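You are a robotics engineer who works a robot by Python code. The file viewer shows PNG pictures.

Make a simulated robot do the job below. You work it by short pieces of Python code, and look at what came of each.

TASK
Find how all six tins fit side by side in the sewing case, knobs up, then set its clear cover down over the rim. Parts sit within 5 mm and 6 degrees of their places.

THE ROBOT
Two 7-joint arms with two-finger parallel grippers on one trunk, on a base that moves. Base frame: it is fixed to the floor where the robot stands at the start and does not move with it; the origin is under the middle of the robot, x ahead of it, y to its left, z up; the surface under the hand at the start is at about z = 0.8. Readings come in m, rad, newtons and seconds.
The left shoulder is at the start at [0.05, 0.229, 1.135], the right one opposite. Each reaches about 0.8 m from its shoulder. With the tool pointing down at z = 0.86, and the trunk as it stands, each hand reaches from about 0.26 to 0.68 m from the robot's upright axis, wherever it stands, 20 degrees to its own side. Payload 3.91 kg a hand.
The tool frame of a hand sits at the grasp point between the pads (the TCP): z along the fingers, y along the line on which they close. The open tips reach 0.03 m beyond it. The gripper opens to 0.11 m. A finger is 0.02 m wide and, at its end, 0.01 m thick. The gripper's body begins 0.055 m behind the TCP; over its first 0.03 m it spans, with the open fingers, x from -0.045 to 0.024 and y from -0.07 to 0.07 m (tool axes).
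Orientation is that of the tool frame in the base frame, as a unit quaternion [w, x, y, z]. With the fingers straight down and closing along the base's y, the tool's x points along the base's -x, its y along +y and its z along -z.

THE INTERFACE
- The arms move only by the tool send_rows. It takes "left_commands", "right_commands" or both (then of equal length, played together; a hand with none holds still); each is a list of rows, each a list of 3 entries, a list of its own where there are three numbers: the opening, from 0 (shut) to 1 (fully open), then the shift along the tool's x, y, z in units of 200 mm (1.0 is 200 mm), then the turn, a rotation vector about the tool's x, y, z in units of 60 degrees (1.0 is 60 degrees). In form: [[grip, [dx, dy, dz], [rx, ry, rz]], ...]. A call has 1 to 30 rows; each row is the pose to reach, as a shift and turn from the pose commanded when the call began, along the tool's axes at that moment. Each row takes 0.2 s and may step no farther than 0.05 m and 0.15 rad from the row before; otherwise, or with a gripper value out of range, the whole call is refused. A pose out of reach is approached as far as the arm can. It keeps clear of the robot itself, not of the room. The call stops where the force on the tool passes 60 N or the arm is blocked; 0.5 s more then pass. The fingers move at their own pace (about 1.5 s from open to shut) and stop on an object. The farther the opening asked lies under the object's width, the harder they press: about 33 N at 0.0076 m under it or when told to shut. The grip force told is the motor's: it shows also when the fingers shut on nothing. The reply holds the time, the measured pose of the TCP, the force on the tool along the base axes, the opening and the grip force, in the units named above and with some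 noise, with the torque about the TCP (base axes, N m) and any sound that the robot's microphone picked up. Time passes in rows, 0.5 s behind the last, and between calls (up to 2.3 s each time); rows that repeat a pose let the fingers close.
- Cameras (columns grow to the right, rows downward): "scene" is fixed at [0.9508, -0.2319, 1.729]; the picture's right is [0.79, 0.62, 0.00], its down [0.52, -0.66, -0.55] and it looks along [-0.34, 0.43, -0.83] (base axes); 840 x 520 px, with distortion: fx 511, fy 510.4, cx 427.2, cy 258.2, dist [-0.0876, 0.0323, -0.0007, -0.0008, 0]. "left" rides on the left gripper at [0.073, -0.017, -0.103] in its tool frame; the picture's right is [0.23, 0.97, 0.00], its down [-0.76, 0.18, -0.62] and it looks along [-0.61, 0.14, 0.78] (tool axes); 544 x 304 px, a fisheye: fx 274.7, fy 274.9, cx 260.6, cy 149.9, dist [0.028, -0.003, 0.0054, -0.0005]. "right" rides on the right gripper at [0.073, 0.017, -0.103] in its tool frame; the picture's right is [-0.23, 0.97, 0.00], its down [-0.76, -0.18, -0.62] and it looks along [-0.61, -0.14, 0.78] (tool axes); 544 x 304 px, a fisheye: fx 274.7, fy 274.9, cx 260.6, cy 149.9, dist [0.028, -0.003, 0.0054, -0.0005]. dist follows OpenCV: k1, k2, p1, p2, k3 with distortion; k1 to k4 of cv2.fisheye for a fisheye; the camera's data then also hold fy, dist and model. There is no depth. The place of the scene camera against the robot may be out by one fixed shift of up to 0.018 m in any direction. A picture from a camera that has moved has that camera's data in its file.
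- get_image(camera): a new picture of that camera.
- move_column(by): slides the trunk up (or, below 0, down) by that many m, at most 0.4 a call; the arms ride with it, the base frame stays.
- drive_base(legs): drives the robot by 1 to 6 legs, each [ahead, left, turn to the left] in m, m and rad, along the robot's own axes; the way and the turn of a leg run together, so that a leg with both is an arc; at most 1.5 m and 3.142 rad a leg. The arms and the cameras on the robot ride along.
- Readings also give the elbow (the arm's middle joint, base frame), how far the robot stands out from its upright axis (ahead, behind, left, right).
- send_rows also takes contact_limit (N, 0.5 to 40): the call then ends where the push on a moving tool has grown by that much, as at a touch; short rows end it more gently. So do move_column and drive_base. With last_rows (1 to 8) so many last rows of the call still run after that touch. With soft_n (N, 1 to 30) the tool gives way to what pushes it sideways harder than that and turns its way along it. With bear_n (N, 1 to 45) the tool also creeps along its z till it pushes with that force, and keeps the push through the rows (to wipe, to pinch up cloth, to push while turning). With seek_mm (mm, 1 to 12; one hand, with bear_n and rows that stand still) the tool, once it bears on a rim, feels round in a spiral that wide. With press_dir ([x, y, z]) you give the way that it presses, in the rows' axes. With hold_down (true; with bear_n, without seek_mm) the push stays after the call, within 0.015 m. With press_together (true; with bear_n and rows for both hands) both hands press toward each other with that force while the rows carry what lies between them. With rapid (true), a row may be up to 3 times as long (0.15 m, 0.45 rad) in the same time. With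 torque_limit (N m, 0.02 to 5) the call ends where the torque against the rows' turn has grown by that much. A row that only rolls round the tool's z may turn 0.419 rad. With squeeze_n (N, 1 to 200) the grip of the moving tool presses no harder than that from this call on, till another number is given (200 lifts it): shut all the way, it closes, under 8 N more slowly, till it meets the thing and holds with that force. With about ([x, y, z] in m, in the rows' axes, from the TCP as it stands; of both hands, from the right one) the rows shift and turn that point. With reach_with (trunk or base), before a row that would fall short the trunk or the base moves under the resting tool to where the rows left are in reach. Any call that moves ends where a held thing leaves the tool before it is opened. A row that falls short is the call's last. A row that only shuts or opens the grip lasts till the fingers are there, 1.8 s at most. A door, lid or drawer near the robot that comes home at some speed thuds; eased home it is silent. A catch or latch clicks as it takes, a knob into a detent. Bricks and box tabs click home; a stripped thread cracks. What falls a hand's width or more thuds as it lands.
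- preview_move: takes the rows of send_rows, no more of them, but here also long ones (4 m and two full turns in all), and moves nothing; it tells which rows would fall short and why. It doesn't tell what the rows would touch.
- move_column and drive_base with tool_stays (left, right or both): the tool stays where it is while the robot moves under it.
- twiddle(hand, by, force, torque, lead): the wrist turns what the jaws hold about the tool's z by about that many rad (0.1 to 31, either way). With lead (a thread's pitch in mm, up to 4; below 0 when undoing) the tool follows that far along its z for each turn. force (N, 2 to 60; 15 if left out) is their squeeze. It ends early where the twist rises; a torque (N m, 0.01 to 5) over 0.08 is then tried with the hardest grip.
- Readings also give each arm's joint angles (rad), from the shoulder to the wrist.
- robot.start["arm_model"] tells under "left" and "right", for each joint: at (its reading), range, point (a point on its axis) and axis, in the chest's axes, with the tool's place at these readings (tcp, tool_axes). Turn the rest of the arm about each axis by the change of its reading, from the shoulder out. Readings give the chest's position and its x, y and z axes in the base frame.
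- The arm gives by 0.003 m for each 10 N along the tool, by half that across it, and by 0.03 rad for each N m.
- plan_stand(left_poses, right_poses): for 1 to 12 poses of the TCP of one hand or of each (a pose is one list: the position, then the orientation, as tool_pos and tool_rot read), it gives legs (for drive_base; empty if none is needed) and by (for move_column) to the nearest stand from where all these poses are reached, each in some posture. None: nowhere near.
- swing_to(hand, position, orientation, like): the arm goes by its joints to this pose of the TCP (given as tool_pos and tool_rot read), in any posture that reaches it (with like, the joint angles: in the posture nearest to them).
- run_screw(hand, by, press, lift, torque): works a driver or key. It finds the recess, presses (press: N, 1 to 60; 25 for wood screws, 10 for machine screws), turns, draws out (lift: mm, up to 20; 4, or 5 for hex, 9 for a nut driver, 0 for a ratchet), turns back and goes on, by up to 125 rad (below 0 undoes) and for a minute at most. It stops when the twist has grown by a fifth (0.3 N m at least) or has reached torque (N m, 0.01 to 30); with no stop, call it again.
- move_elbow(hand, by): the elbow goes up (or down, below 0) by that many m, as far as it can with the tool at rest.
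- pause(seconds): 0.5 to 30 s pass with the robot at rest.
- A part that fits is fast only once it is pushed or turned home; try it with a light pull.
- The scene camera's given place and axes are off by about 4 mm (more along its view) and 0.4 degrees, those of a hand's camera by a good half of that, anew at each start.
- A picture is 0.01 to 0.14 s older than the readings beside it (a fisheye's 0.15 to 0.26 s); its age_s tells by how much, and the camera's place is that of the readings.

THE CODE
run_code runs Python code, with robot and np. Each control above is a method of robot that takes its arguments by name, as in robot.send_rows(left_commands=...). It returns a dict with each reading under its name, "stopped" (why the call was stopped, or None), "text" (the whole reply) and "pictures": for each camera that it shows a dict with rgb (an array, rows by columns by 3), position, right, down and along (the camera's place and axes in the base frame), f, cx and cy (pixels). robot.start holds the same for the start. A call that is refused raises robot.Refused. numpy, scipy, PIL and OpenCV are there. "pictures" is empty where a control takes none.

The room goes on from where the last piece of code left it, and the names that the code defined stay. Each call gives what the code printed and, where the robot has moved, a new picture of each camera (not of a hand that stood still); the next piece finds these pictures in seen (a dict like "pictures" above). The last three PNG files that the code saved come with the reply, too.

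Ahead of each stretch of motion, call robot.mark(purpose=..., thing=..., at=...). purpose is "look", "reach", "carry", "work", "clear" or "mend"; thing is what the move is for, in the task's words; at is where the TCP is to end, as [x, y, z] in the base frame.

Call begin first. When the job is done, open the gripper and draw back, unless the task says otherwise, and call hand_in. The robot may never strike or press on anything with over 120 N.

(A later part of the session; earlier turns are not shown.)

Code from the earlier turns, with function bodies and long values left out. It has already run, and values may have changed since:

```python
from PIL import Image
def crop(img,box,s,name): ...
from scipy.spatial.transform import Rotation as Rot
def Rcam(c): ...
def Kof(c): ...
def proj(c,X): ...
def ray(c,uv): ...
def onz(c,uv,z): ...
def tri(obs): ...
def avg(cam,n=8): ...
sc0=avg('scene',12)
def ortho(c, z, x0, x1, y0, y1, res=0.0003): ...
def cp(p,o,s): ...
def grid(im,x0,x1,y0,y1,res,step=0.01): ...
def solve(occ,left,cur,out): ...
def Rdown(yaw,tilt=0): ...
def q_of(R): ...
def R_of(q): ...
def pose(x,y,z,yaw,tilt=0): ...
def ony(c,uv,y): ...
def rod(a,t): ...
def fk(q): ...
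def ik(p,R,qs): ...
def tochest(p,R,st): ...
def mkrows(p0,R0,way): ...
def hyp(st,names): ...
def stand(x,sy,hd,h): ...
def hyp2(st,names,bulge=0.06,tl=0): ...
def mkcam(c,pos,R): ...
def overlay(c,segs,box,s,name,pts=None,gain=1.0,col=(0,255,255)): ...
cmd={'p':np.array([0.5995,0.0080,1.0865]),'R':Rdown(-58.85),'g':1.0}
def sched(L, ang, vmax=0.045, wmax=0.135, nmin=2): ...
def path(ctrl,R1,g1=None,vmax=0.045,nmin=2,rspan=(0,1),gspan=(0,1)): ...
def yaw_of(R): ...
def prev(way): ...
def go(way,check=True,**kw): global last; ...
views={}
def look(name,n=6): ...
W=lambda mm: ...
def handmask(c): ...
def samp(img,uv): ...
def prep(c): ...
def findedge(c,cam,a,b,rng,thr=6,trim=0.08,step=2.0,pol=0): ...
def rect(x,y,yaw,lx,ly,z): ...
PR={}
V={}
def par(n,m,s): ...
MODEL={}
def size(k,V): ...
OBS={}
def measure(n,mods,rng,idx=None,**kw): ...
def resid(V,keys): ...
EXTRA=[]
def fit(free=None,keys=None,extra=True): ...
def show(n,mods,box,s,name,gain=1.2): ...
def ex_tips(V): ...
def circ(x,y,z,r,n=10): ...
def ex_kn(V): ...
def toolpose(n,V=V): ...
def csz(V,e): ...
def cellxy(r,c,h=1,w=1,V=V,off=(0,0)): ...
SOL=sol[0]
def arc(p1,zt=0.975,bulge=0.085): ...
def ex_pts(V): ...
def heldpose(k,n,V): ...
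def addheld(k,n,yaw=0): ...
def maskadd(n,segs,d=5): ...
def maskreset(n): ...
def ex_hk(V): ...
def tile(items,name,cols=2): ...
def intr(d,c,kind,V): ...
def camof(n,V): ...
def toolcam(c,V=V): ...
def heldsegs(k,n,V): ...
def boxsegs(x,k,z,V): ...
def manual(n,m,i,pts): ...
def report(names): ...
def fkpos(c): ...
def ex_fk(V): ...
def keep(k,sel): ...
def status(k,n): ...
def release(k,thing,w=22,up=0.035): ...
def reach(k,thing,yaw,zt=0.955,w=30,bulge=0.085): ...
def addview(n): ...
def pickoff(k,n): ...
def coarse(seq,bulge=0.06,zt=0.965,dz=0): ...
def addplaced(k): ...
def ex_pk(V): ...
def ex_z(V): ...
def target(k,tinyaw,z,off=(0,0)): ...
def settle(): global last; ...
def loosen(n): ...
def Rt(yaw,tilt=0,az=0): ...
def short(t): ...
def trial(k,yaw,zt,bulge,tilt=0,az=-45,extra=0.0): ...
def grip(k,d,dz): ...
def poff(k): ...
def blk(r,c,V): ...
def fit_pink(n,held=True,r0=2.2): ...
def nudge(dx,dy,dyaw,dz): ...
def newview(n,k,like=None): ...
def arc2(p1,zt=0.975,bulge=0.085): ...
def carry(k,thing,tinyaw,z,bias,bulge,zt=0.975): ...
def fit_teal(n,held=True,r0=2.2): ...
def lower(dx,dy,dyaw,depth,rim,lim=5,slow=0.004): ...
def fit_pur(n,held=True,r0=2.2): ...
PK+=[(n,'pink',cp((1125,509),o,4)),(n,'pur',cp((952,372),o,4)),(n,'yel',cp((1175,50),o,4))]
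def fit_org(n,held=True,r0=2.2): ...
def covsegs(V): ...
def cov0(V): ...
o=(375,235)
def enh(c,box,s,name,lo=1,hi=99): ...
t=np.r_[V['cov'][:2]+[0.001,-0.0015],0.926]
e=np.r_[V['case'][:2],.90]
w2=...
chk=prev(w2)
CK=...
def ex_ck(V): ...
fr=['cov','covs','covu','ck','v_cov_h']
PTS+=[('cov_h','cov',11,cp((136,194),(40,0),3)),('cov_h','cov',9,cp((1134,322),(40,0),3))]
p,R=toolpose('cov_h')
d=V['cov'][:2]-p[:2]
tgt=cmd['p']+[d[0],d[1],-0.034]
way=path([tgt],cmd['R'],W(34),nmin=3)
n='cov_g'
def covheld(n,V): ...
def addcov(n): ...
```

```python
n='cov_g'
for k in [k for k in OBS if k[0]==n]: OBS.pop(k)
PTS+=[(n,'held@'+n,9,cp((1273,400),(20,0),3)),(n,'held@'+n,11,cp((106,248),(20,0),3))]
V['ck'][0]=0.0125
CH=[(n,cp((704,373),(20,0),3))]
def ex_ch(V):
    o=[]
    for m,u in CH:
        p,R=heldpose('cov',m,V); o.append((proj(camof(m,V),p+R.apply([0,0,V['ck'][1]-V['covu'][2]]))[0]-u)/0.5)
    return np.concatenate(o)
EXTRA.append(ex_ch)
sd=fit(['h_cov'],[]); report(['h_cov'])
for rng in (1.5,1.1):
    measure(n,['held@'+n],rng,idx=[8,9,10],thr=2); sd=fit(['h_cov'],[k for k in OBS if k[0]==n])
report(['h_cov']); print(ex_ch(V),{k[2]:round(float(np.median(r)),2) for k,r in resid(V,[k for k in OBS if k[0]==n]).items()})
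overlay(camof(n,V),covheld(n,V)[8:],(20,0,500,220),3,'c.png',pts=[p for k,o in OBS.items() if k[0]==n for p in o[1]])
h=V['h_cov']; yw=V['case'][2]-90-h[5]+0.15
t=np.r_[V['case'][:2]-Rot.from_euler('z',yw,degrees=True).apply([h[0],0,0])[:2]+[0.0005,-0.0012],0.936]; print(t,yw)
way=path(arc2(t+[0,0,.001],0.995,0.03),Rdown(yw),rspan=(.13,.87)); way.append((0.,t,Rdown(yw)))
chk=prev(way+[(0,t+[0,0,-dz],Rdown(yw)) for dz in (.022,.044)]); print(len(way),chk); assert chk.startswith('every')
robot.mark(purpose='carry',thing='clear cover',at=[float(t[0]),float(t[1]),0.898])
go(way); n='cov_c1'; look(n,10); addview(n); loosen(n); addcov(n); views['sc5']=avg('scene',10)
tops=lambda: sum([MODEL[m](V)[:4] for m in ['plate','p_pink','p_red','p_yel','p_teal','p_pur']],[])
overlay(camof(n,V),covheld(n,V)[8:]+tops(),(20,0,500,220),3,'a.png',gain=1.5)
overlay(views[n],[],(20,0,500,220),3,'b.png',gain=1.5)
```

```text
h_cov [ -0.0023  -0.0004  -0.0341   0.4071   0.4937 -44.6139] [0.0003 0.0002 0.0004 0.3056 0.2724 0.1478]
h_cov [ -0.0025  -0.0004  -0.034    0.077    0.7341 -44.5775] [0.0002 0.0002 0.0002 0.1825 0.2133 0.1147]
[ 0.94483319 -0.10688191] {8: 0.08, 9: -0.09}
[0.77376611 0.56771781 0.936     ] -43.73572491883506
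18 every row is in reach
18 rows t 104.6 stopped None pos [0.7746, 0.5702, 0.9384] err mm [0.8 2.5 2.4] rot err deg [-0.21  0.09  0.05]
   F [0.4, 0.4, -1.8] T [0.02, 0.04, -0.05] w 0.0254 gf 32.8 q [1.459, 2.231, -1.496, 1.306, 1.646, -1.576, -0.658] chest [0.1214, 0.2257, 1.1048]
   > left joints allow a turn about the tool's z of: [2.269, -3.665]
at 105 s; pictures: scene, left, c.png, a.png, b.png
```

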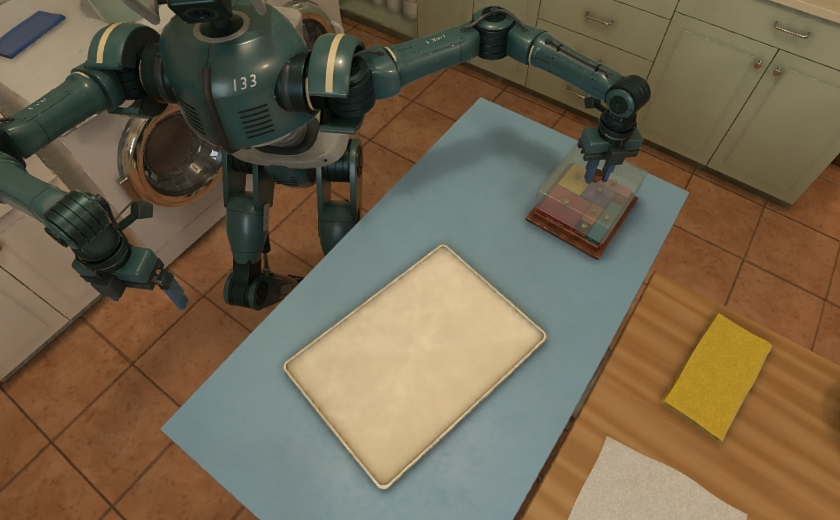

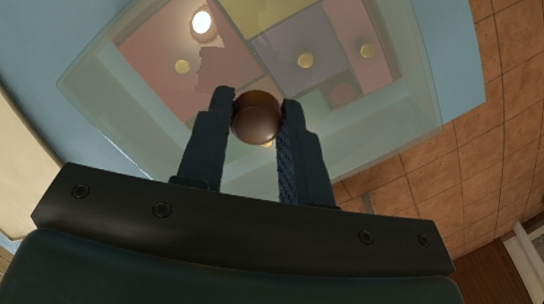

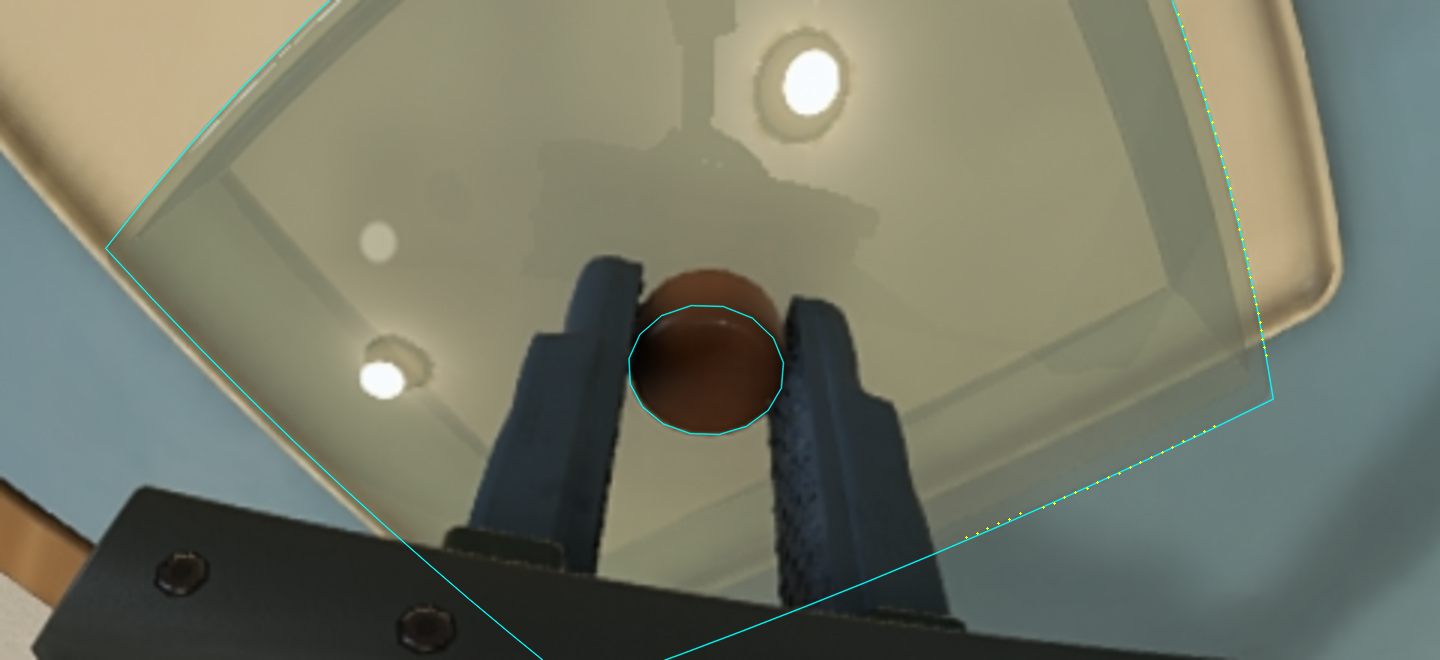

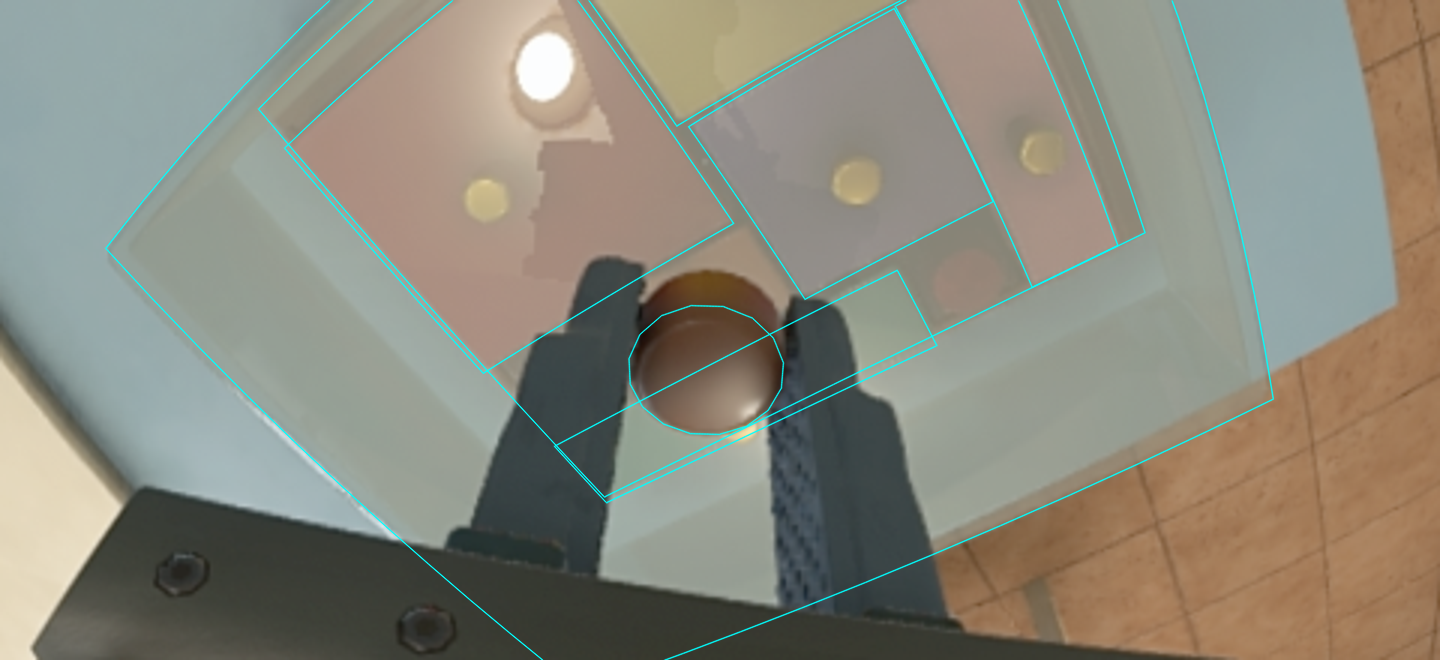

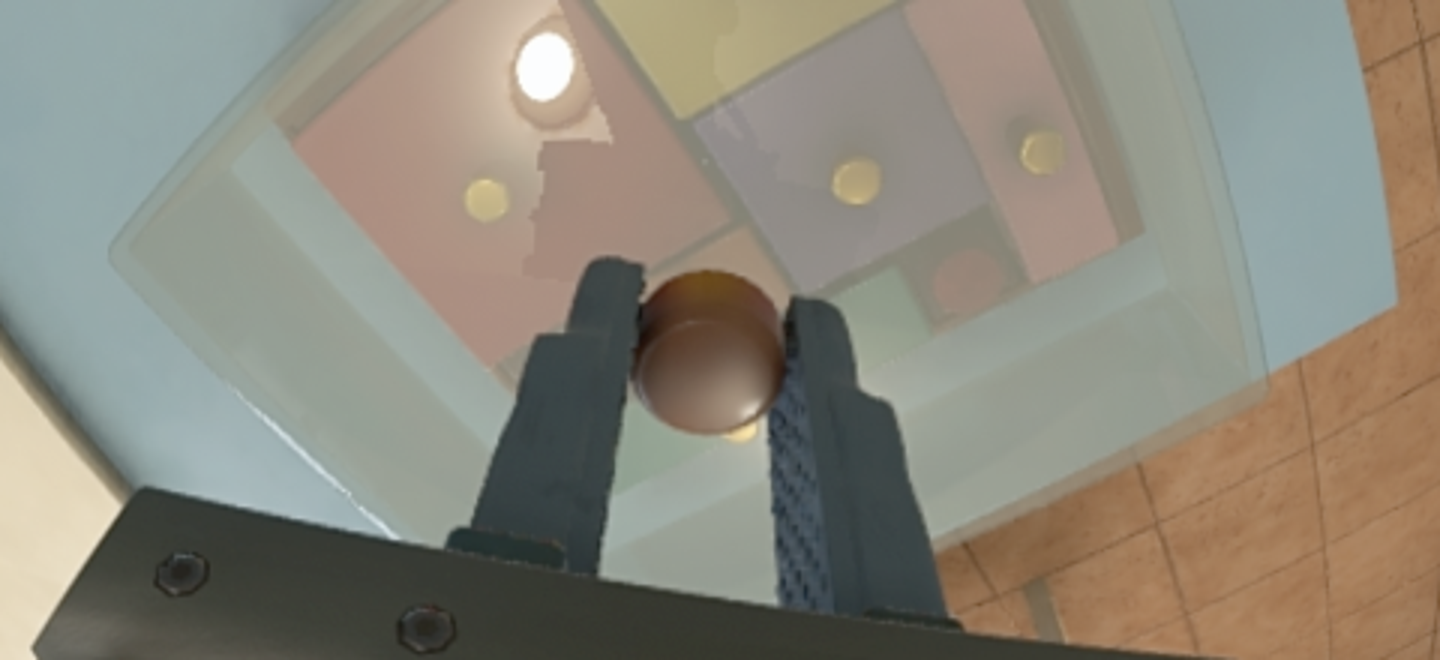

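```python
n='cov_c1'; o=(20,0)
PK+=[(n,'red',cp((486,199),o,3)),(n,'pur',cp((857,183),o,3)),(n,'pink',cp((1044,153),o,3))]
PR['h_cov']=(PR['h_cov'][0],np.array([.002,.0004,.003,.15,.15,2]))
CH.append((n,cp((707,374),o,3)))
def fit_cov(n,held=True,r0=2.2):
  for rng in (r0,1.5,1.1):
    maskreset(n)
    if held: measure(n,['held@'+n],min(rng,1.5),idx=[8,9,10,11],thr=1.5)
    maskadd(n,MODEL['held@'+n](V)[12:],31)
    measure(n,['p_yel'],rng,idx=[2,3],thr=2); measure(n,['p_red'],rng,idx=[0,3],thr=2); measure(n,['p_pink'],rng,idx=[2,3],thr=2); measure(n,['p_pur'],rng,idx=[2],thr=1.5); measure(n,['plate'],rng,idx=[1],thr=2)
    sd=fit(['v_'+n]+(['h_cov'] if held else []),[k for k in OBS if k[0]==n],extra=held)
  print({k[1:]:round(float(np.median(r)),2) for k,r in resid(V,[k for k in OBS if k[0]==n]).items()})
  report(['v_'+n,'h_cov']); print('vis-cmd',((toolpose(n)[0]-cmd['p'])*1000).round(1),'fk-cmd',((fkpos(views[n])-cmd['p'])*1000).round(1),'tool z',toolpose(n)[1].apply([0,0,-1]).round(4))
  overlay(camof(n,V),covheld(n,V)[:4]+covheld(n,V)[8:]+tops(),(20,0,500,220),3,'a.png',pts=[p for k,o in OBS.items() if k[0]==n for p in o[1]],gain=1.5)
  p,R=heldpose('cov',n,V); b=p+R.apply([0,0,-0.054])
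  print('cover bottom off',((b[:2]-V['case'][:2])*1000).round(2),'top off',((p[:2]-V['case'][:2])*1000).round(2),'yaw off',round(R.as_euler('xyz',degrees=True)[2]+90-V['case'][2],2),'up',R.apply([0,0,1]).round(4),'bottom z',round(b[2],4))
fit_cov(n); print(ex_pk(V)[-6:].round(1),ex_ch(V).round(1))
cs=camof('sc5',V); s=covheld(n,V)
tile([(cs,s[:4]+s[8:12]+MODEL['plate'](V),(515,130,660,270),5,1.4),(cs,[],(515,130,660,270),5,1.4)],'b.png')
```

```text
{('held@cov_c1', 8): 0.18, ('held@cov_c1', 9): -0.34, ('held@cov_c1', 10): -0.04, ('held@cov_c1', 11): -0.11, ('p_yel', 2): -0.47, ('p_yel', 3): -0.1, ('p_red', 0): -0.1, ('p_red', 3): -0.19, ('p_pink', 2): 0.3, ('p_pink', 3): 0.29, ('p_pur', 2): -0.27, ('plate', 1): -0.24}
v_cov_c1 [-0.     -0.0007  0.0009 -0.0014  0.0001  0.0012] 
h_cov [ -0.0026  -0.0002  -0.034    0.0611   0.3871 -44.5245] [0.0002 0.0002 0.0002 0.1825 0.2133 0.1147]
vis-cmd [1.5 1.3 2.8] fk-cmd [0.7 1.3 2.5] tool z [0.0021 0.0089 1.    ]
cover bottom off [ 1.7  -0.48] top off [ 1.76 -0.37] yaw off 0.31 up [0.0012 0.0021 1.    ] bottom z 0.8509
[ 1.2 -1.   1.4 -1.7 -1.5 -2.3] [ 2.4 -0.1  0.4 -0.7]
at 105 s; pictures: a.png, b.png
```

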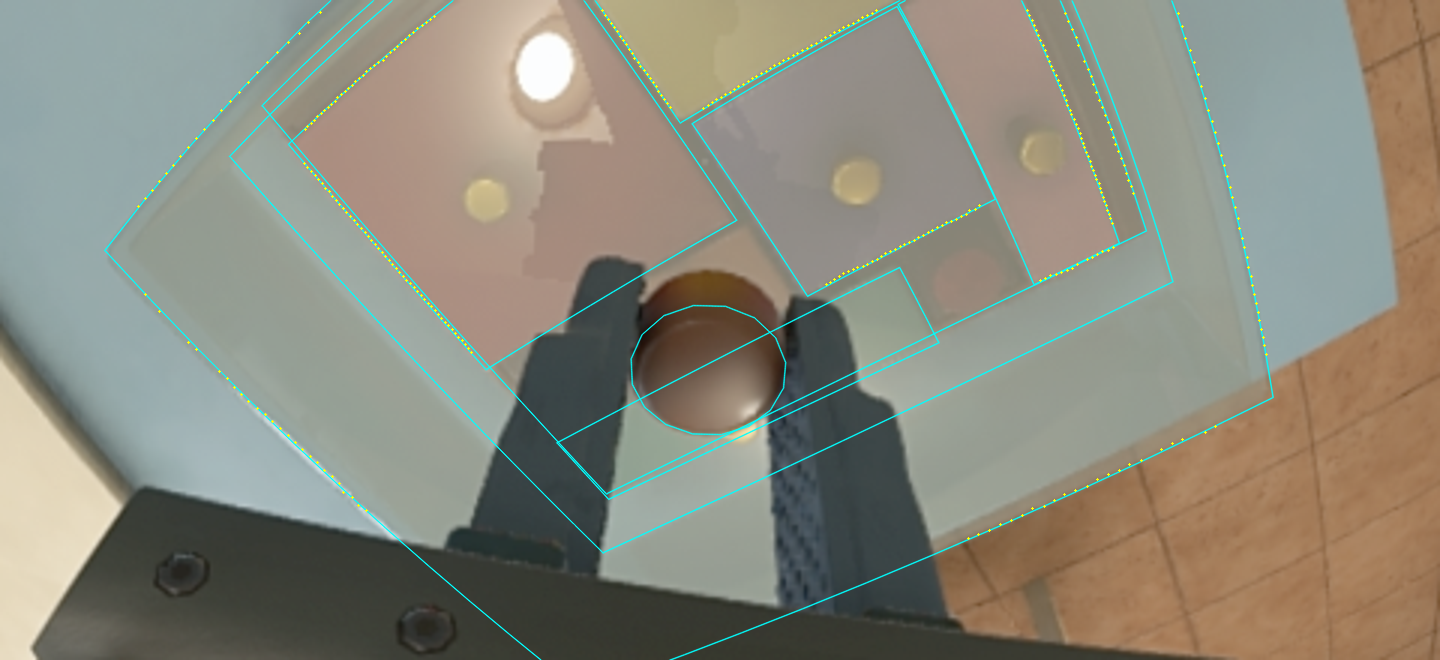

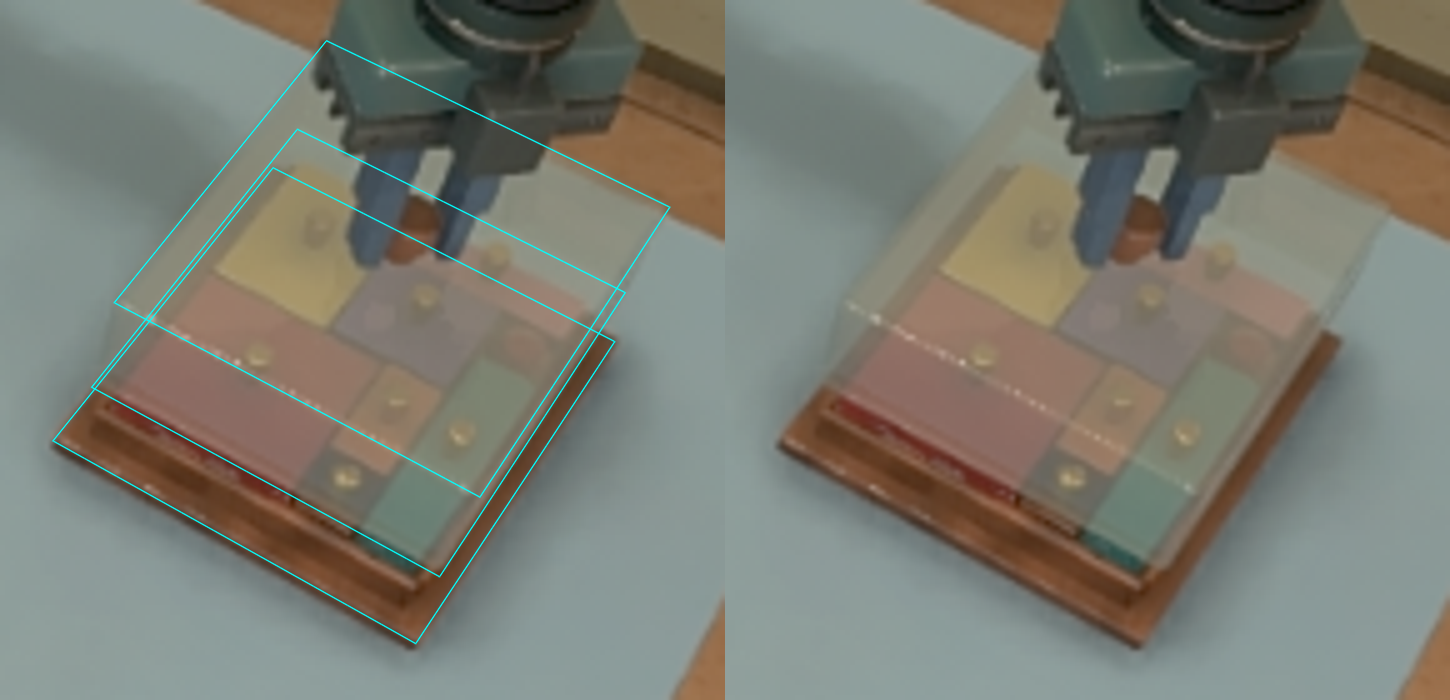

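```python
p0=cmd['p'].copy(); R=Rot.from_euler('z',-0.3,degrees=True)*cmd['R']
go([(0,p0+[-0.0016,0.0005,-z],R) for z in (0.004,0.011,0.016,0.0175)])
n='cov_c2'; look(n,10); addview(n); loosen(n); addcov(n); V['v_'+n][:3]=[0,-.0005,0]; fit_cov(n,False,2.8)
```

```text
4 rows t 105.7 stopped None pos [0.7727, 0.5699, 0.9182] err mm [ 0.5  1.7 -0.3] rot err deg [-0.36  0.02 -0.12]
   F [0.9, 0.5, -2.8] T [0.02, -0.02, -0.01] w 0.0254 gf 33.4 q [1.484, 2.241, -1.559, 1.325, 1.642, -1.531, -0.66] chest [0.1215, 0.2258, 1.1048]
   > left joints allow a turn about the tool's z of: [2.269, -3.665]
{('p_yel', 2): -0.31, ('p_yel', 3): 0.1, ('p_red', 0): -0.09, ('p_red', 3): -0.2, ('p_pink', 2): 0.11, ('p_pink', 3): 0.49, ('p_pur', 2): -0.01, ('plate', 1): -0.19}
v_cov_c2 [ 0.0003  0.0001 -0.0007 -0.001   0.0009  0.0005] 
h_cov [ -0.0026  -0.0002  -0.034    0.0611   0.3871 -44.5245] [0.0002 0.0002 0.0002 0.1825 0.2133 0.1147]
vis-cmd [-1.1  1.1  0.3] fk-cmd [-1.1  1.2  0.7] tool z [0.0036 0.0083 1.    ]
cover bottom off [-2.6  -0.09] top off [-2.46 -0.01] yaw off -0.19 up [0.0027 0.0015 1.    ] bottom z 0.8308
at 106 s; pictures: scene, left, a.png
```

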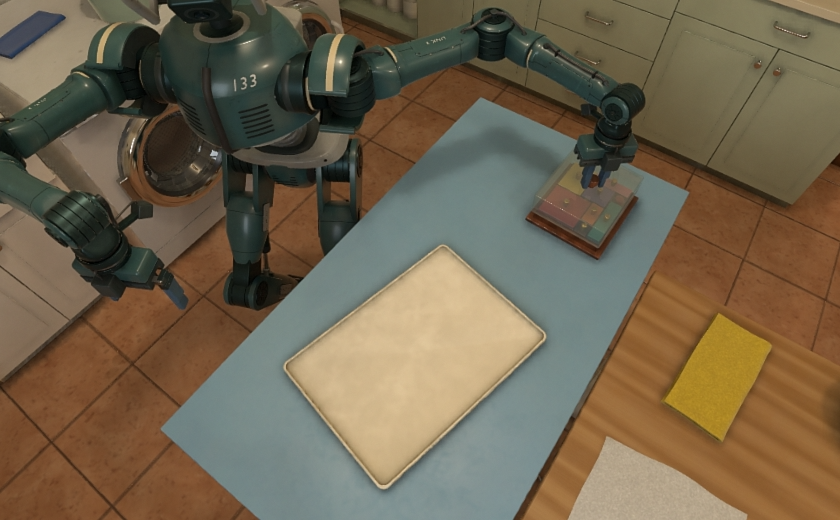

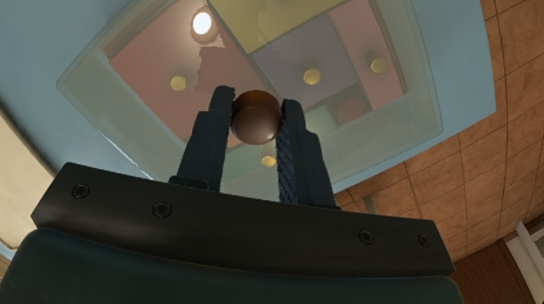

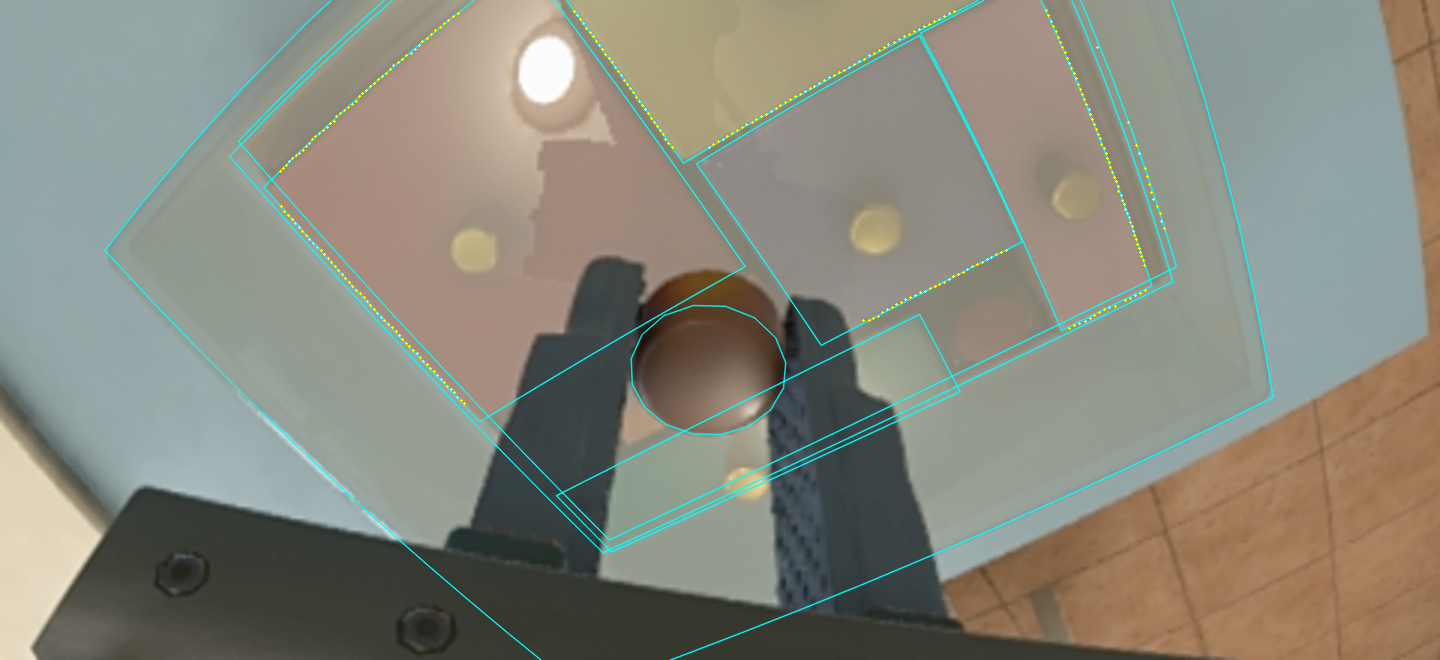

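```python
views['sc6']=avg('scene',12)
for sv,n in (('sc5','cov_c1'),('sc6','cov_c2')):
    measure(sv,['held@'+n],1.6,idx=[8,9,2,3],thr=1.0,step=1.5); keep((sv,'held@'+n,9),lambda t:t>.5)
    measure(sv,['held@'+n],1.6,idx=[11,1],thr=1.0,step=1.5)
    print(sv,{k[2]:(round(float(np.median(r)),2),len(r),round(float(np.std(r)),2)) for k,r in resid(V,[k for k in OBS if k[0]==sv]).items()})
n='cov_c2'; cs=camof('sc6',V); s=covheld(n,V)
print([np.round((a+b)/2,3) for a,b in s[:4]])
tile([(cs,s[:4]+s[8:12]+MODEL['plate'](V),(515,130,660,270),5,1.4),(cs,[],(515,130,660,270),5,1.4)],'b.png')
enh(views[n],(40,0,460,210),3,'a.png',22,99)
```

```text
sc5 {2: (-0.85, 52, 0.67), 3: (-0.5, 40, 0.22), 8: (0.2, 25, 0.78), 9: (1.5, 21, 0.05), 1: (-0.5, 44, 0.18), 11: (0.4, 32, 0.9)}
sc6 {2: (-0.9, 51, 0.07), 3: (-0.4, 43, 0.31), 8: (0.7, 33, 0.5), 1: (0.1, 45, 0.08), 11: (0.15, 26, 0.48)}
[array([0.767, 0.669, 0.828]), array([0.853, 0.573, 0.828]), array([0.771, 0.472, 0.828]), array([0.684, 0.569, 0.828])]
at 106 s; pictures: b.png, a.png
```

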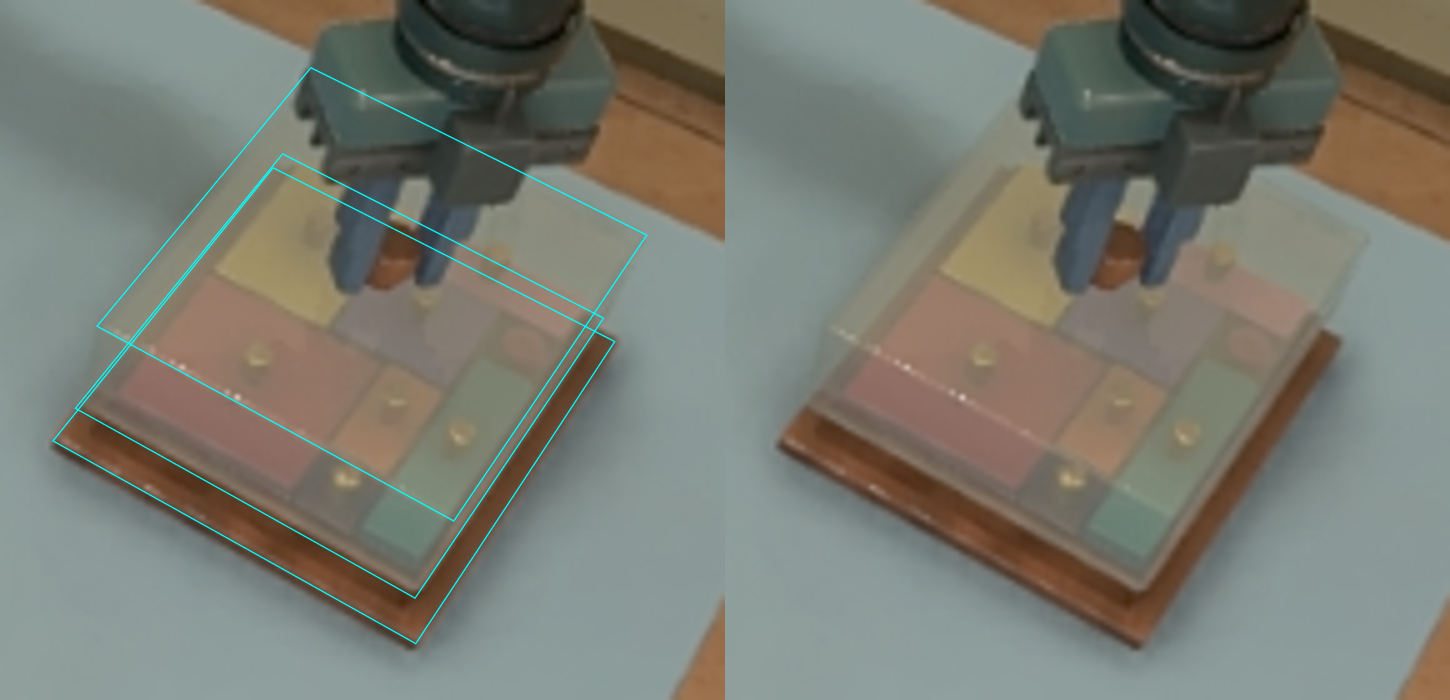

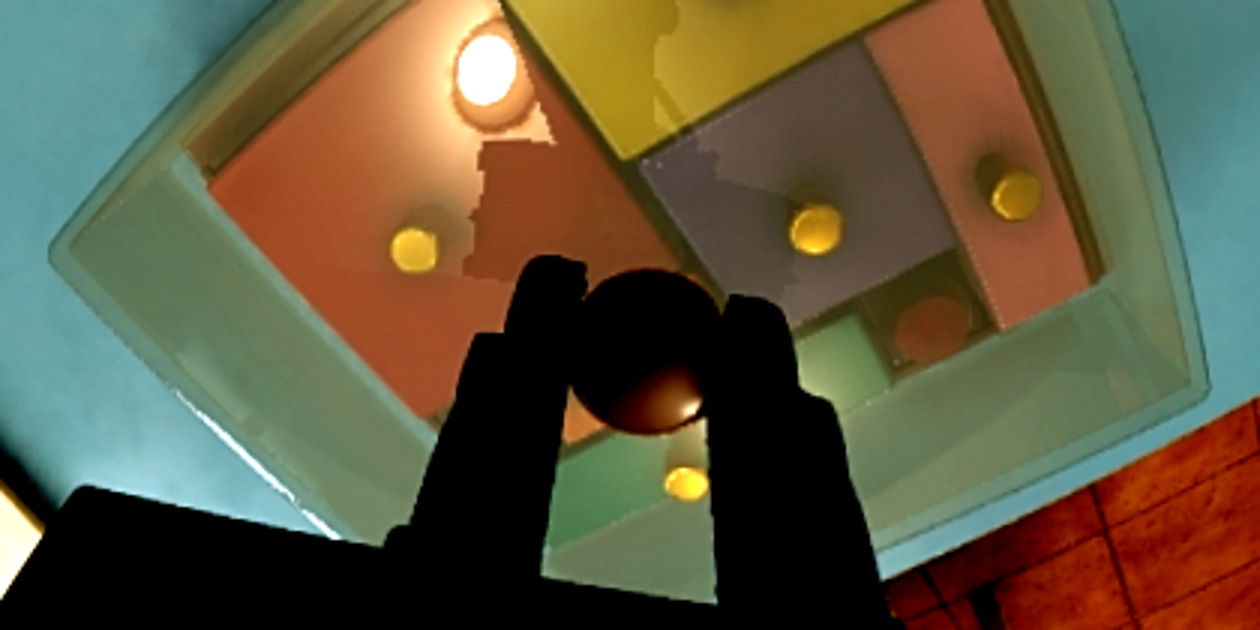

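```python
p0=cmd['p'].copy(); R=Rot.from_euler('z',0.12,degrees=True)*cmd['R']
r=go([(0,p0+[0.0017,0.0001,-z],R) for z in (0.0005,0.0025,0.005,0.008,0.012,0.016,0.019,0.021)],contact_limit=5)
n='cov_c3'; look(n,10); addview(n); loosen(n); addcov(n); fit_cov(n,False,2.8)
views['sc7']=avg('scene',12); cs=camof('sc7',V); s=covheld(n,V)
tile([(cs,s[:4]+s[8:12]+MODEL['plate'](V),(515,130,660,270),5,1.4),(cs,[],(515,130,660,270),5,1.4)],'b.png')
```

```text
8 rows t 107.7 stopped None pos [0.7739, 0.5699, 0.8997] err mm [0.  1.6 2.2] rot err deg [-0.09 -0.21 -0.24]
   F [0.2, -1.8, 2.7] T [0.35, -0.25, 0.01] w 0.0254 gf 33.2 q [1.506, 2.229, -1.623, 1.314, 1.635, -1.478, -0.661] chest [0.121, 0.2255, 1.1049]
   > left joints allow a turn about the tool's z of: [2.269, -3.665]
{('p_yel', 2): -0.27, ('p_yel', 3): 0.21, ('p_red', 0): -0.09, ('p_red', 3): -0.39, ('p_pink', 2): 0.21, ('p_pink', 3): 0.95, ('p_pur', 2): 0.04, ('plate', 1): -0.14}
v_cov_c3 [ 0.0004 -0.0002 -0.0012 -0.0018  0.001  -0.0005] 
h_cov [ -0.0026  -0.0002  -0.034    0.0611   0.3871 -44.5245] [0.0002 0.0002 0.0002 0.1825 0.2133 0.1147]
vis-cmd [0.  0.5 0.5] fk-cmd [-0.1  1.3  1.9] tool z [-0.0026  0.0013  1.    ]
cover bottom off [0.78 0.01] top off [ 0.59 -0.28] yaw off -0.19 up [-0.0035 -0.0055  1.    ] bottom z 0.81
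at 108 s; pictures: scene, left, a.png, b.png
```

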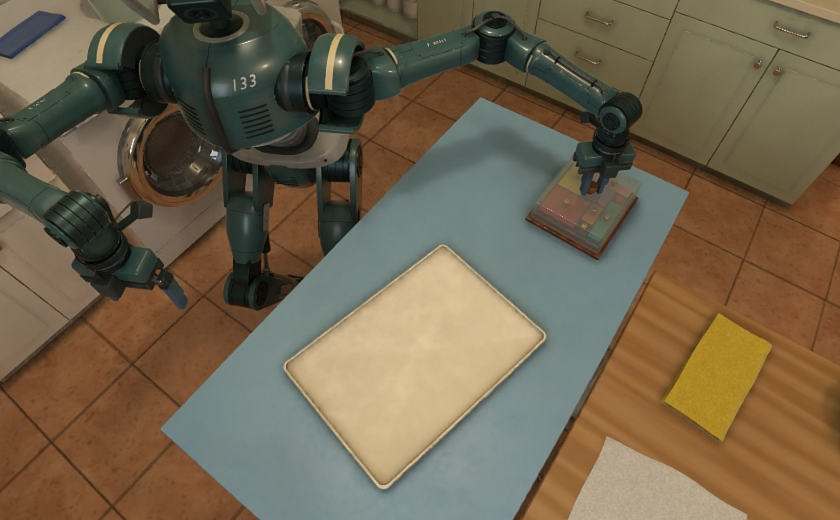

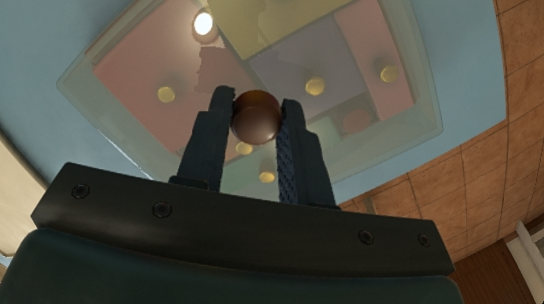

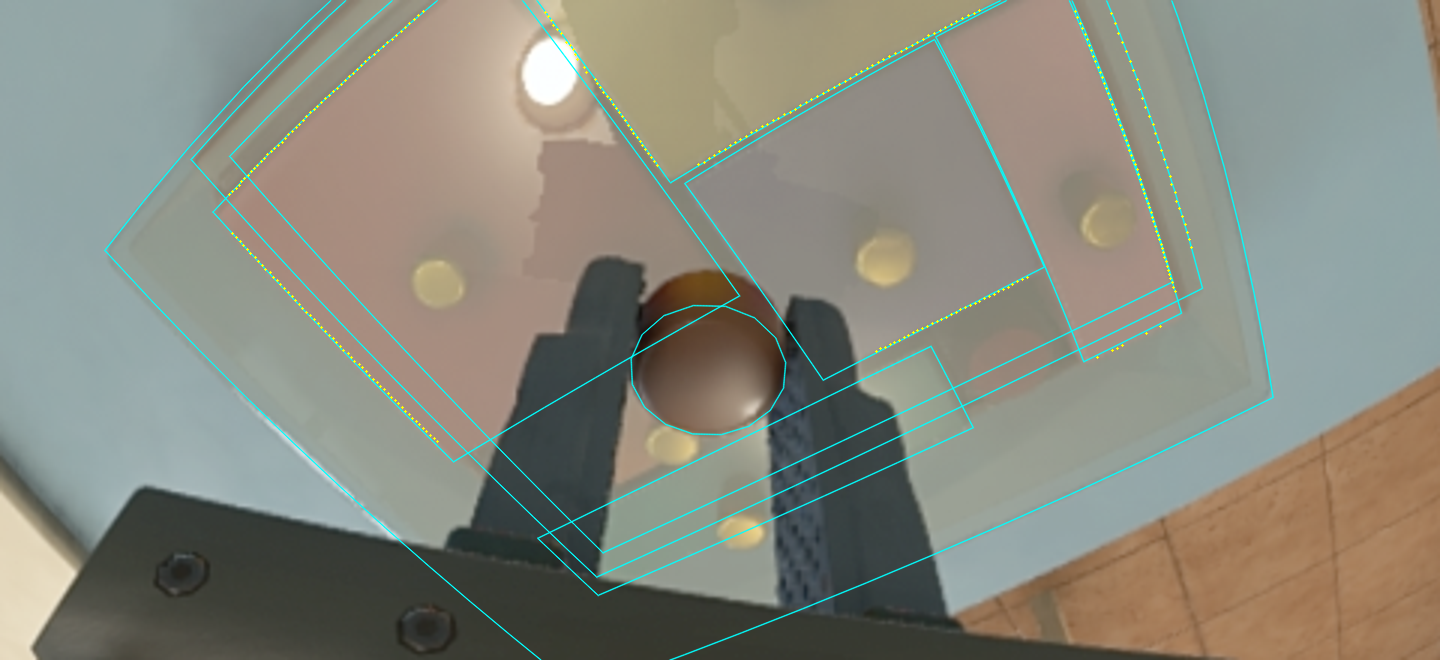

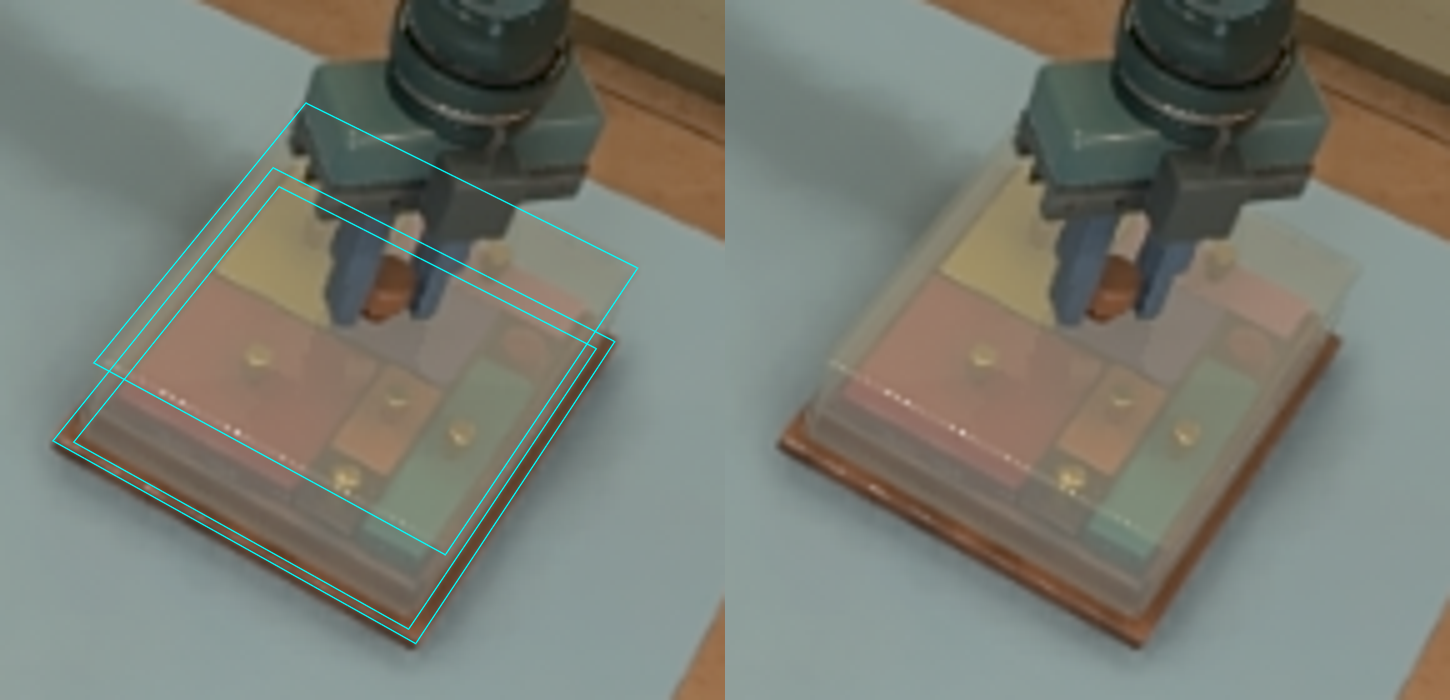

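```python
p0=cmd['p'].copy()
robot.mark(purpose='work',thing='clear cover',at=(p0+[0,0,-0.002]).tolist())
r=go([(0,p0+[0,0,-z],cmd['R']) for z in (0.0012,0.0022)],contact_limit=14)
n='cov_c4'; look(n,10); addview(n); loosen(n); addcov(n); V['v_'+n][2]=-0.001; fit_cov(n,False,2.5)
```

```text
2 rows t 108.3 stopped None pos [0.7737, 0.57, 0.8997] err mm [-0.2  1.7  4.4] rot err deg [-0.13 -0.32 -0.24]
   F [3.9, 0.9, 7.8] T [-0.02, 0.14, -0.06] w 0.0254 gf 33.0 q [1.508, 2.231, -1.623, 1.314, 1.637, -1.477, -0.663] chest [0.1209, 0.2253, 1.105]
   > left joints allow a turn about the tool's z of: [2.269, -3.665]
{('p_yel', 2): -0.31, ('p_yel', 3): 0.1, ('p_red', 0): -0.09, ('p_red', 3): -0.3, ('p_pink', 2): 0.1, ('p_pink', 3): 0.69, ('p_pur', 2): -0.01, ('plate', 1): -0.25}
v_cov_c4 [ 0.0006  0.     -0.0016 -0.0011  0.0011  0.0001] 
h_cov [ -0.0026  -0.0002  -0.034    0.0611   0.3871 -44.5245] [0.0002 0.0002 0.0002 0.1825 0.2133 0.1147]
vis-cmd [0.2 0.8 2.3] fk-cmd [-0.3  1.2  4.3] tool z [-0.0033  0.0022  1.    ]
cover bottom off [0.98 0.23] top off [ 0.75 -0.01] yaw off -0.18 up [-0.0043 -0.0046  1.    ] bottom z 0.8096
at 108 s; pictures: scene, a.png
```

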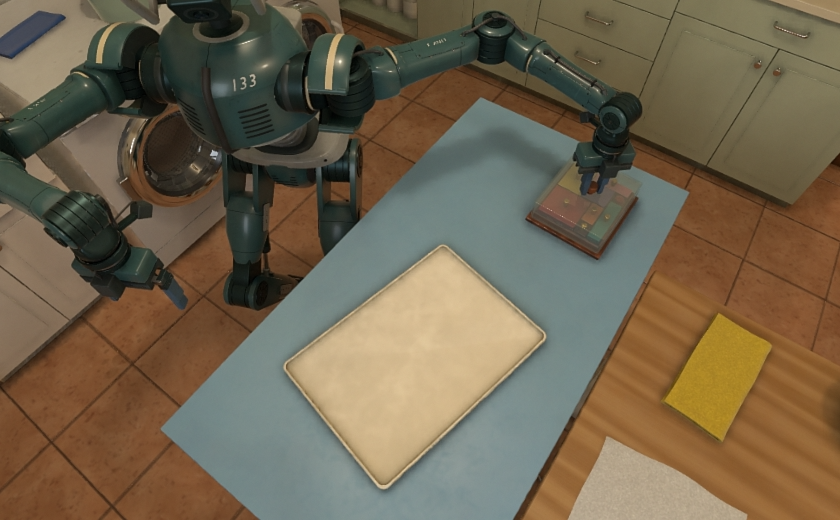

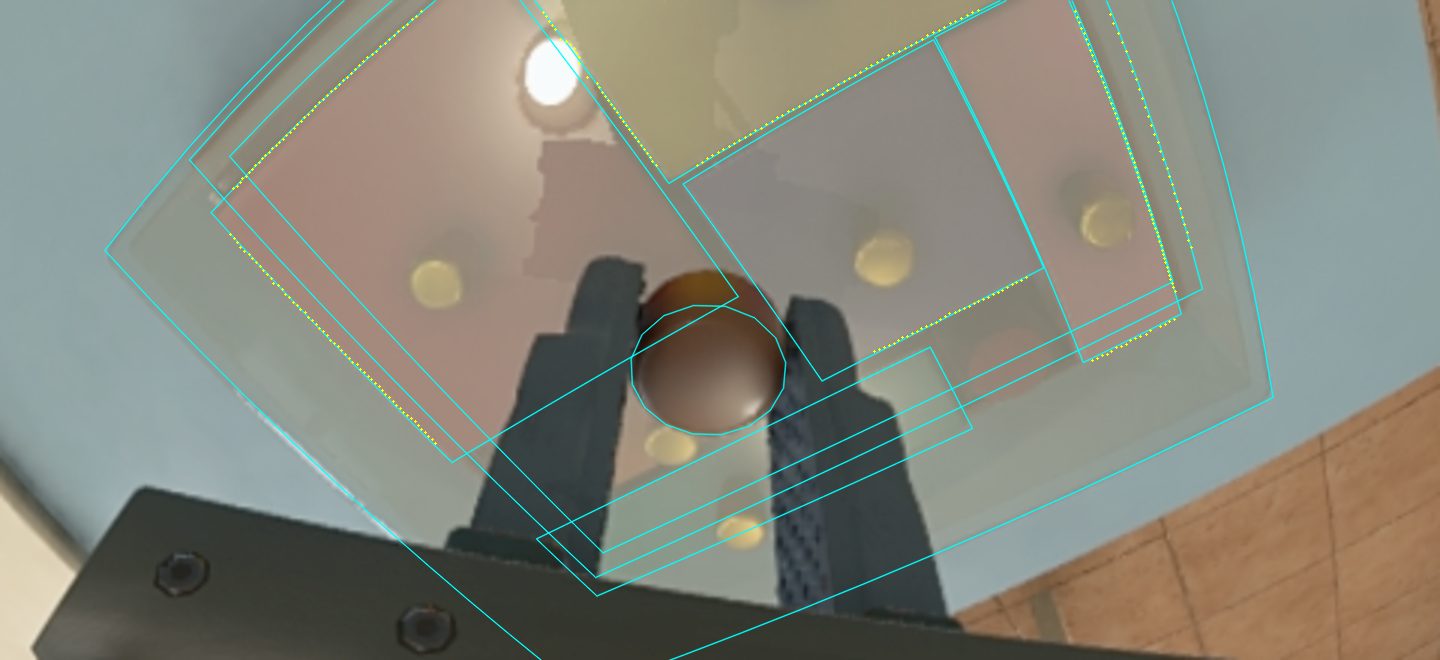

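```python
p0=cmd['p'].copy(); end=np.array([0.69,0.56,1.02])
robot.mark(purpose='clear',thing='clear cover',at=end.tolist())
way=[(W(30),p0+[0,0,0.003],cmd['R']),(W(50),p0+[0,0,0.005],cmd['R'])]
sv=dict(cmd); cmd['p']=way[-1][1]; cmd['g']=W(50)
way+=path([p0+[0,0,0.09],end],cmd['R'],W(70)); cmd.update(sv)
go(way); n='end'; look(n,10); addview(n); loosen(n)
views['sc8']=avg('scene',12); cs=camof('sc8',V)
ideal=rect(*V['case'],0.169,0.198,0.810)+rect(*V['case'],0.169,0.198,0.864)+MODEL['plate'](V)
for k in SOL: ideal+=rect(*cellxy(*SOL[k]),V['case'][2],SOL[k][2]*.03-.002,SOL[k][3]*.03-.002,V['zin'][0])
tile([(cs,ideal,(515,130,660,270),5,1.4),(cs,[],(515,130,660,270),5,1.4)],'b.png')
overlay(views[n],[],(120,0,480,220),4,'a.png',gain=1.3)
Image.fromarray(np.clip(np.abs(views['sc8']['rgb'].astype(int)-sc0['rgb'])*3,0,255).astype(np.uint8)).save('c.png')
```

```text
8 rows t 110.3 stopped None pos [0.6877, 0.562, 1.0179] err mm [-2.3  2.  -2.1] rot err deg [-0.04 -0.11  0.12]
   F [0.3, 0.0, -0.3] T [-0.02, -0.02, -0.01] w 0.0681 gf 0.1 q [1.414, 2.494, -1.269, 1.642, 1.714, -1.763, -0.553] chest [0.1204, 0.2266, 1.1061]
   > left joints allow a turn about the tool's z of: [2.443, -3.491]
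at 110 s; pictures: scene, left, b.png, a.png, c.png
```

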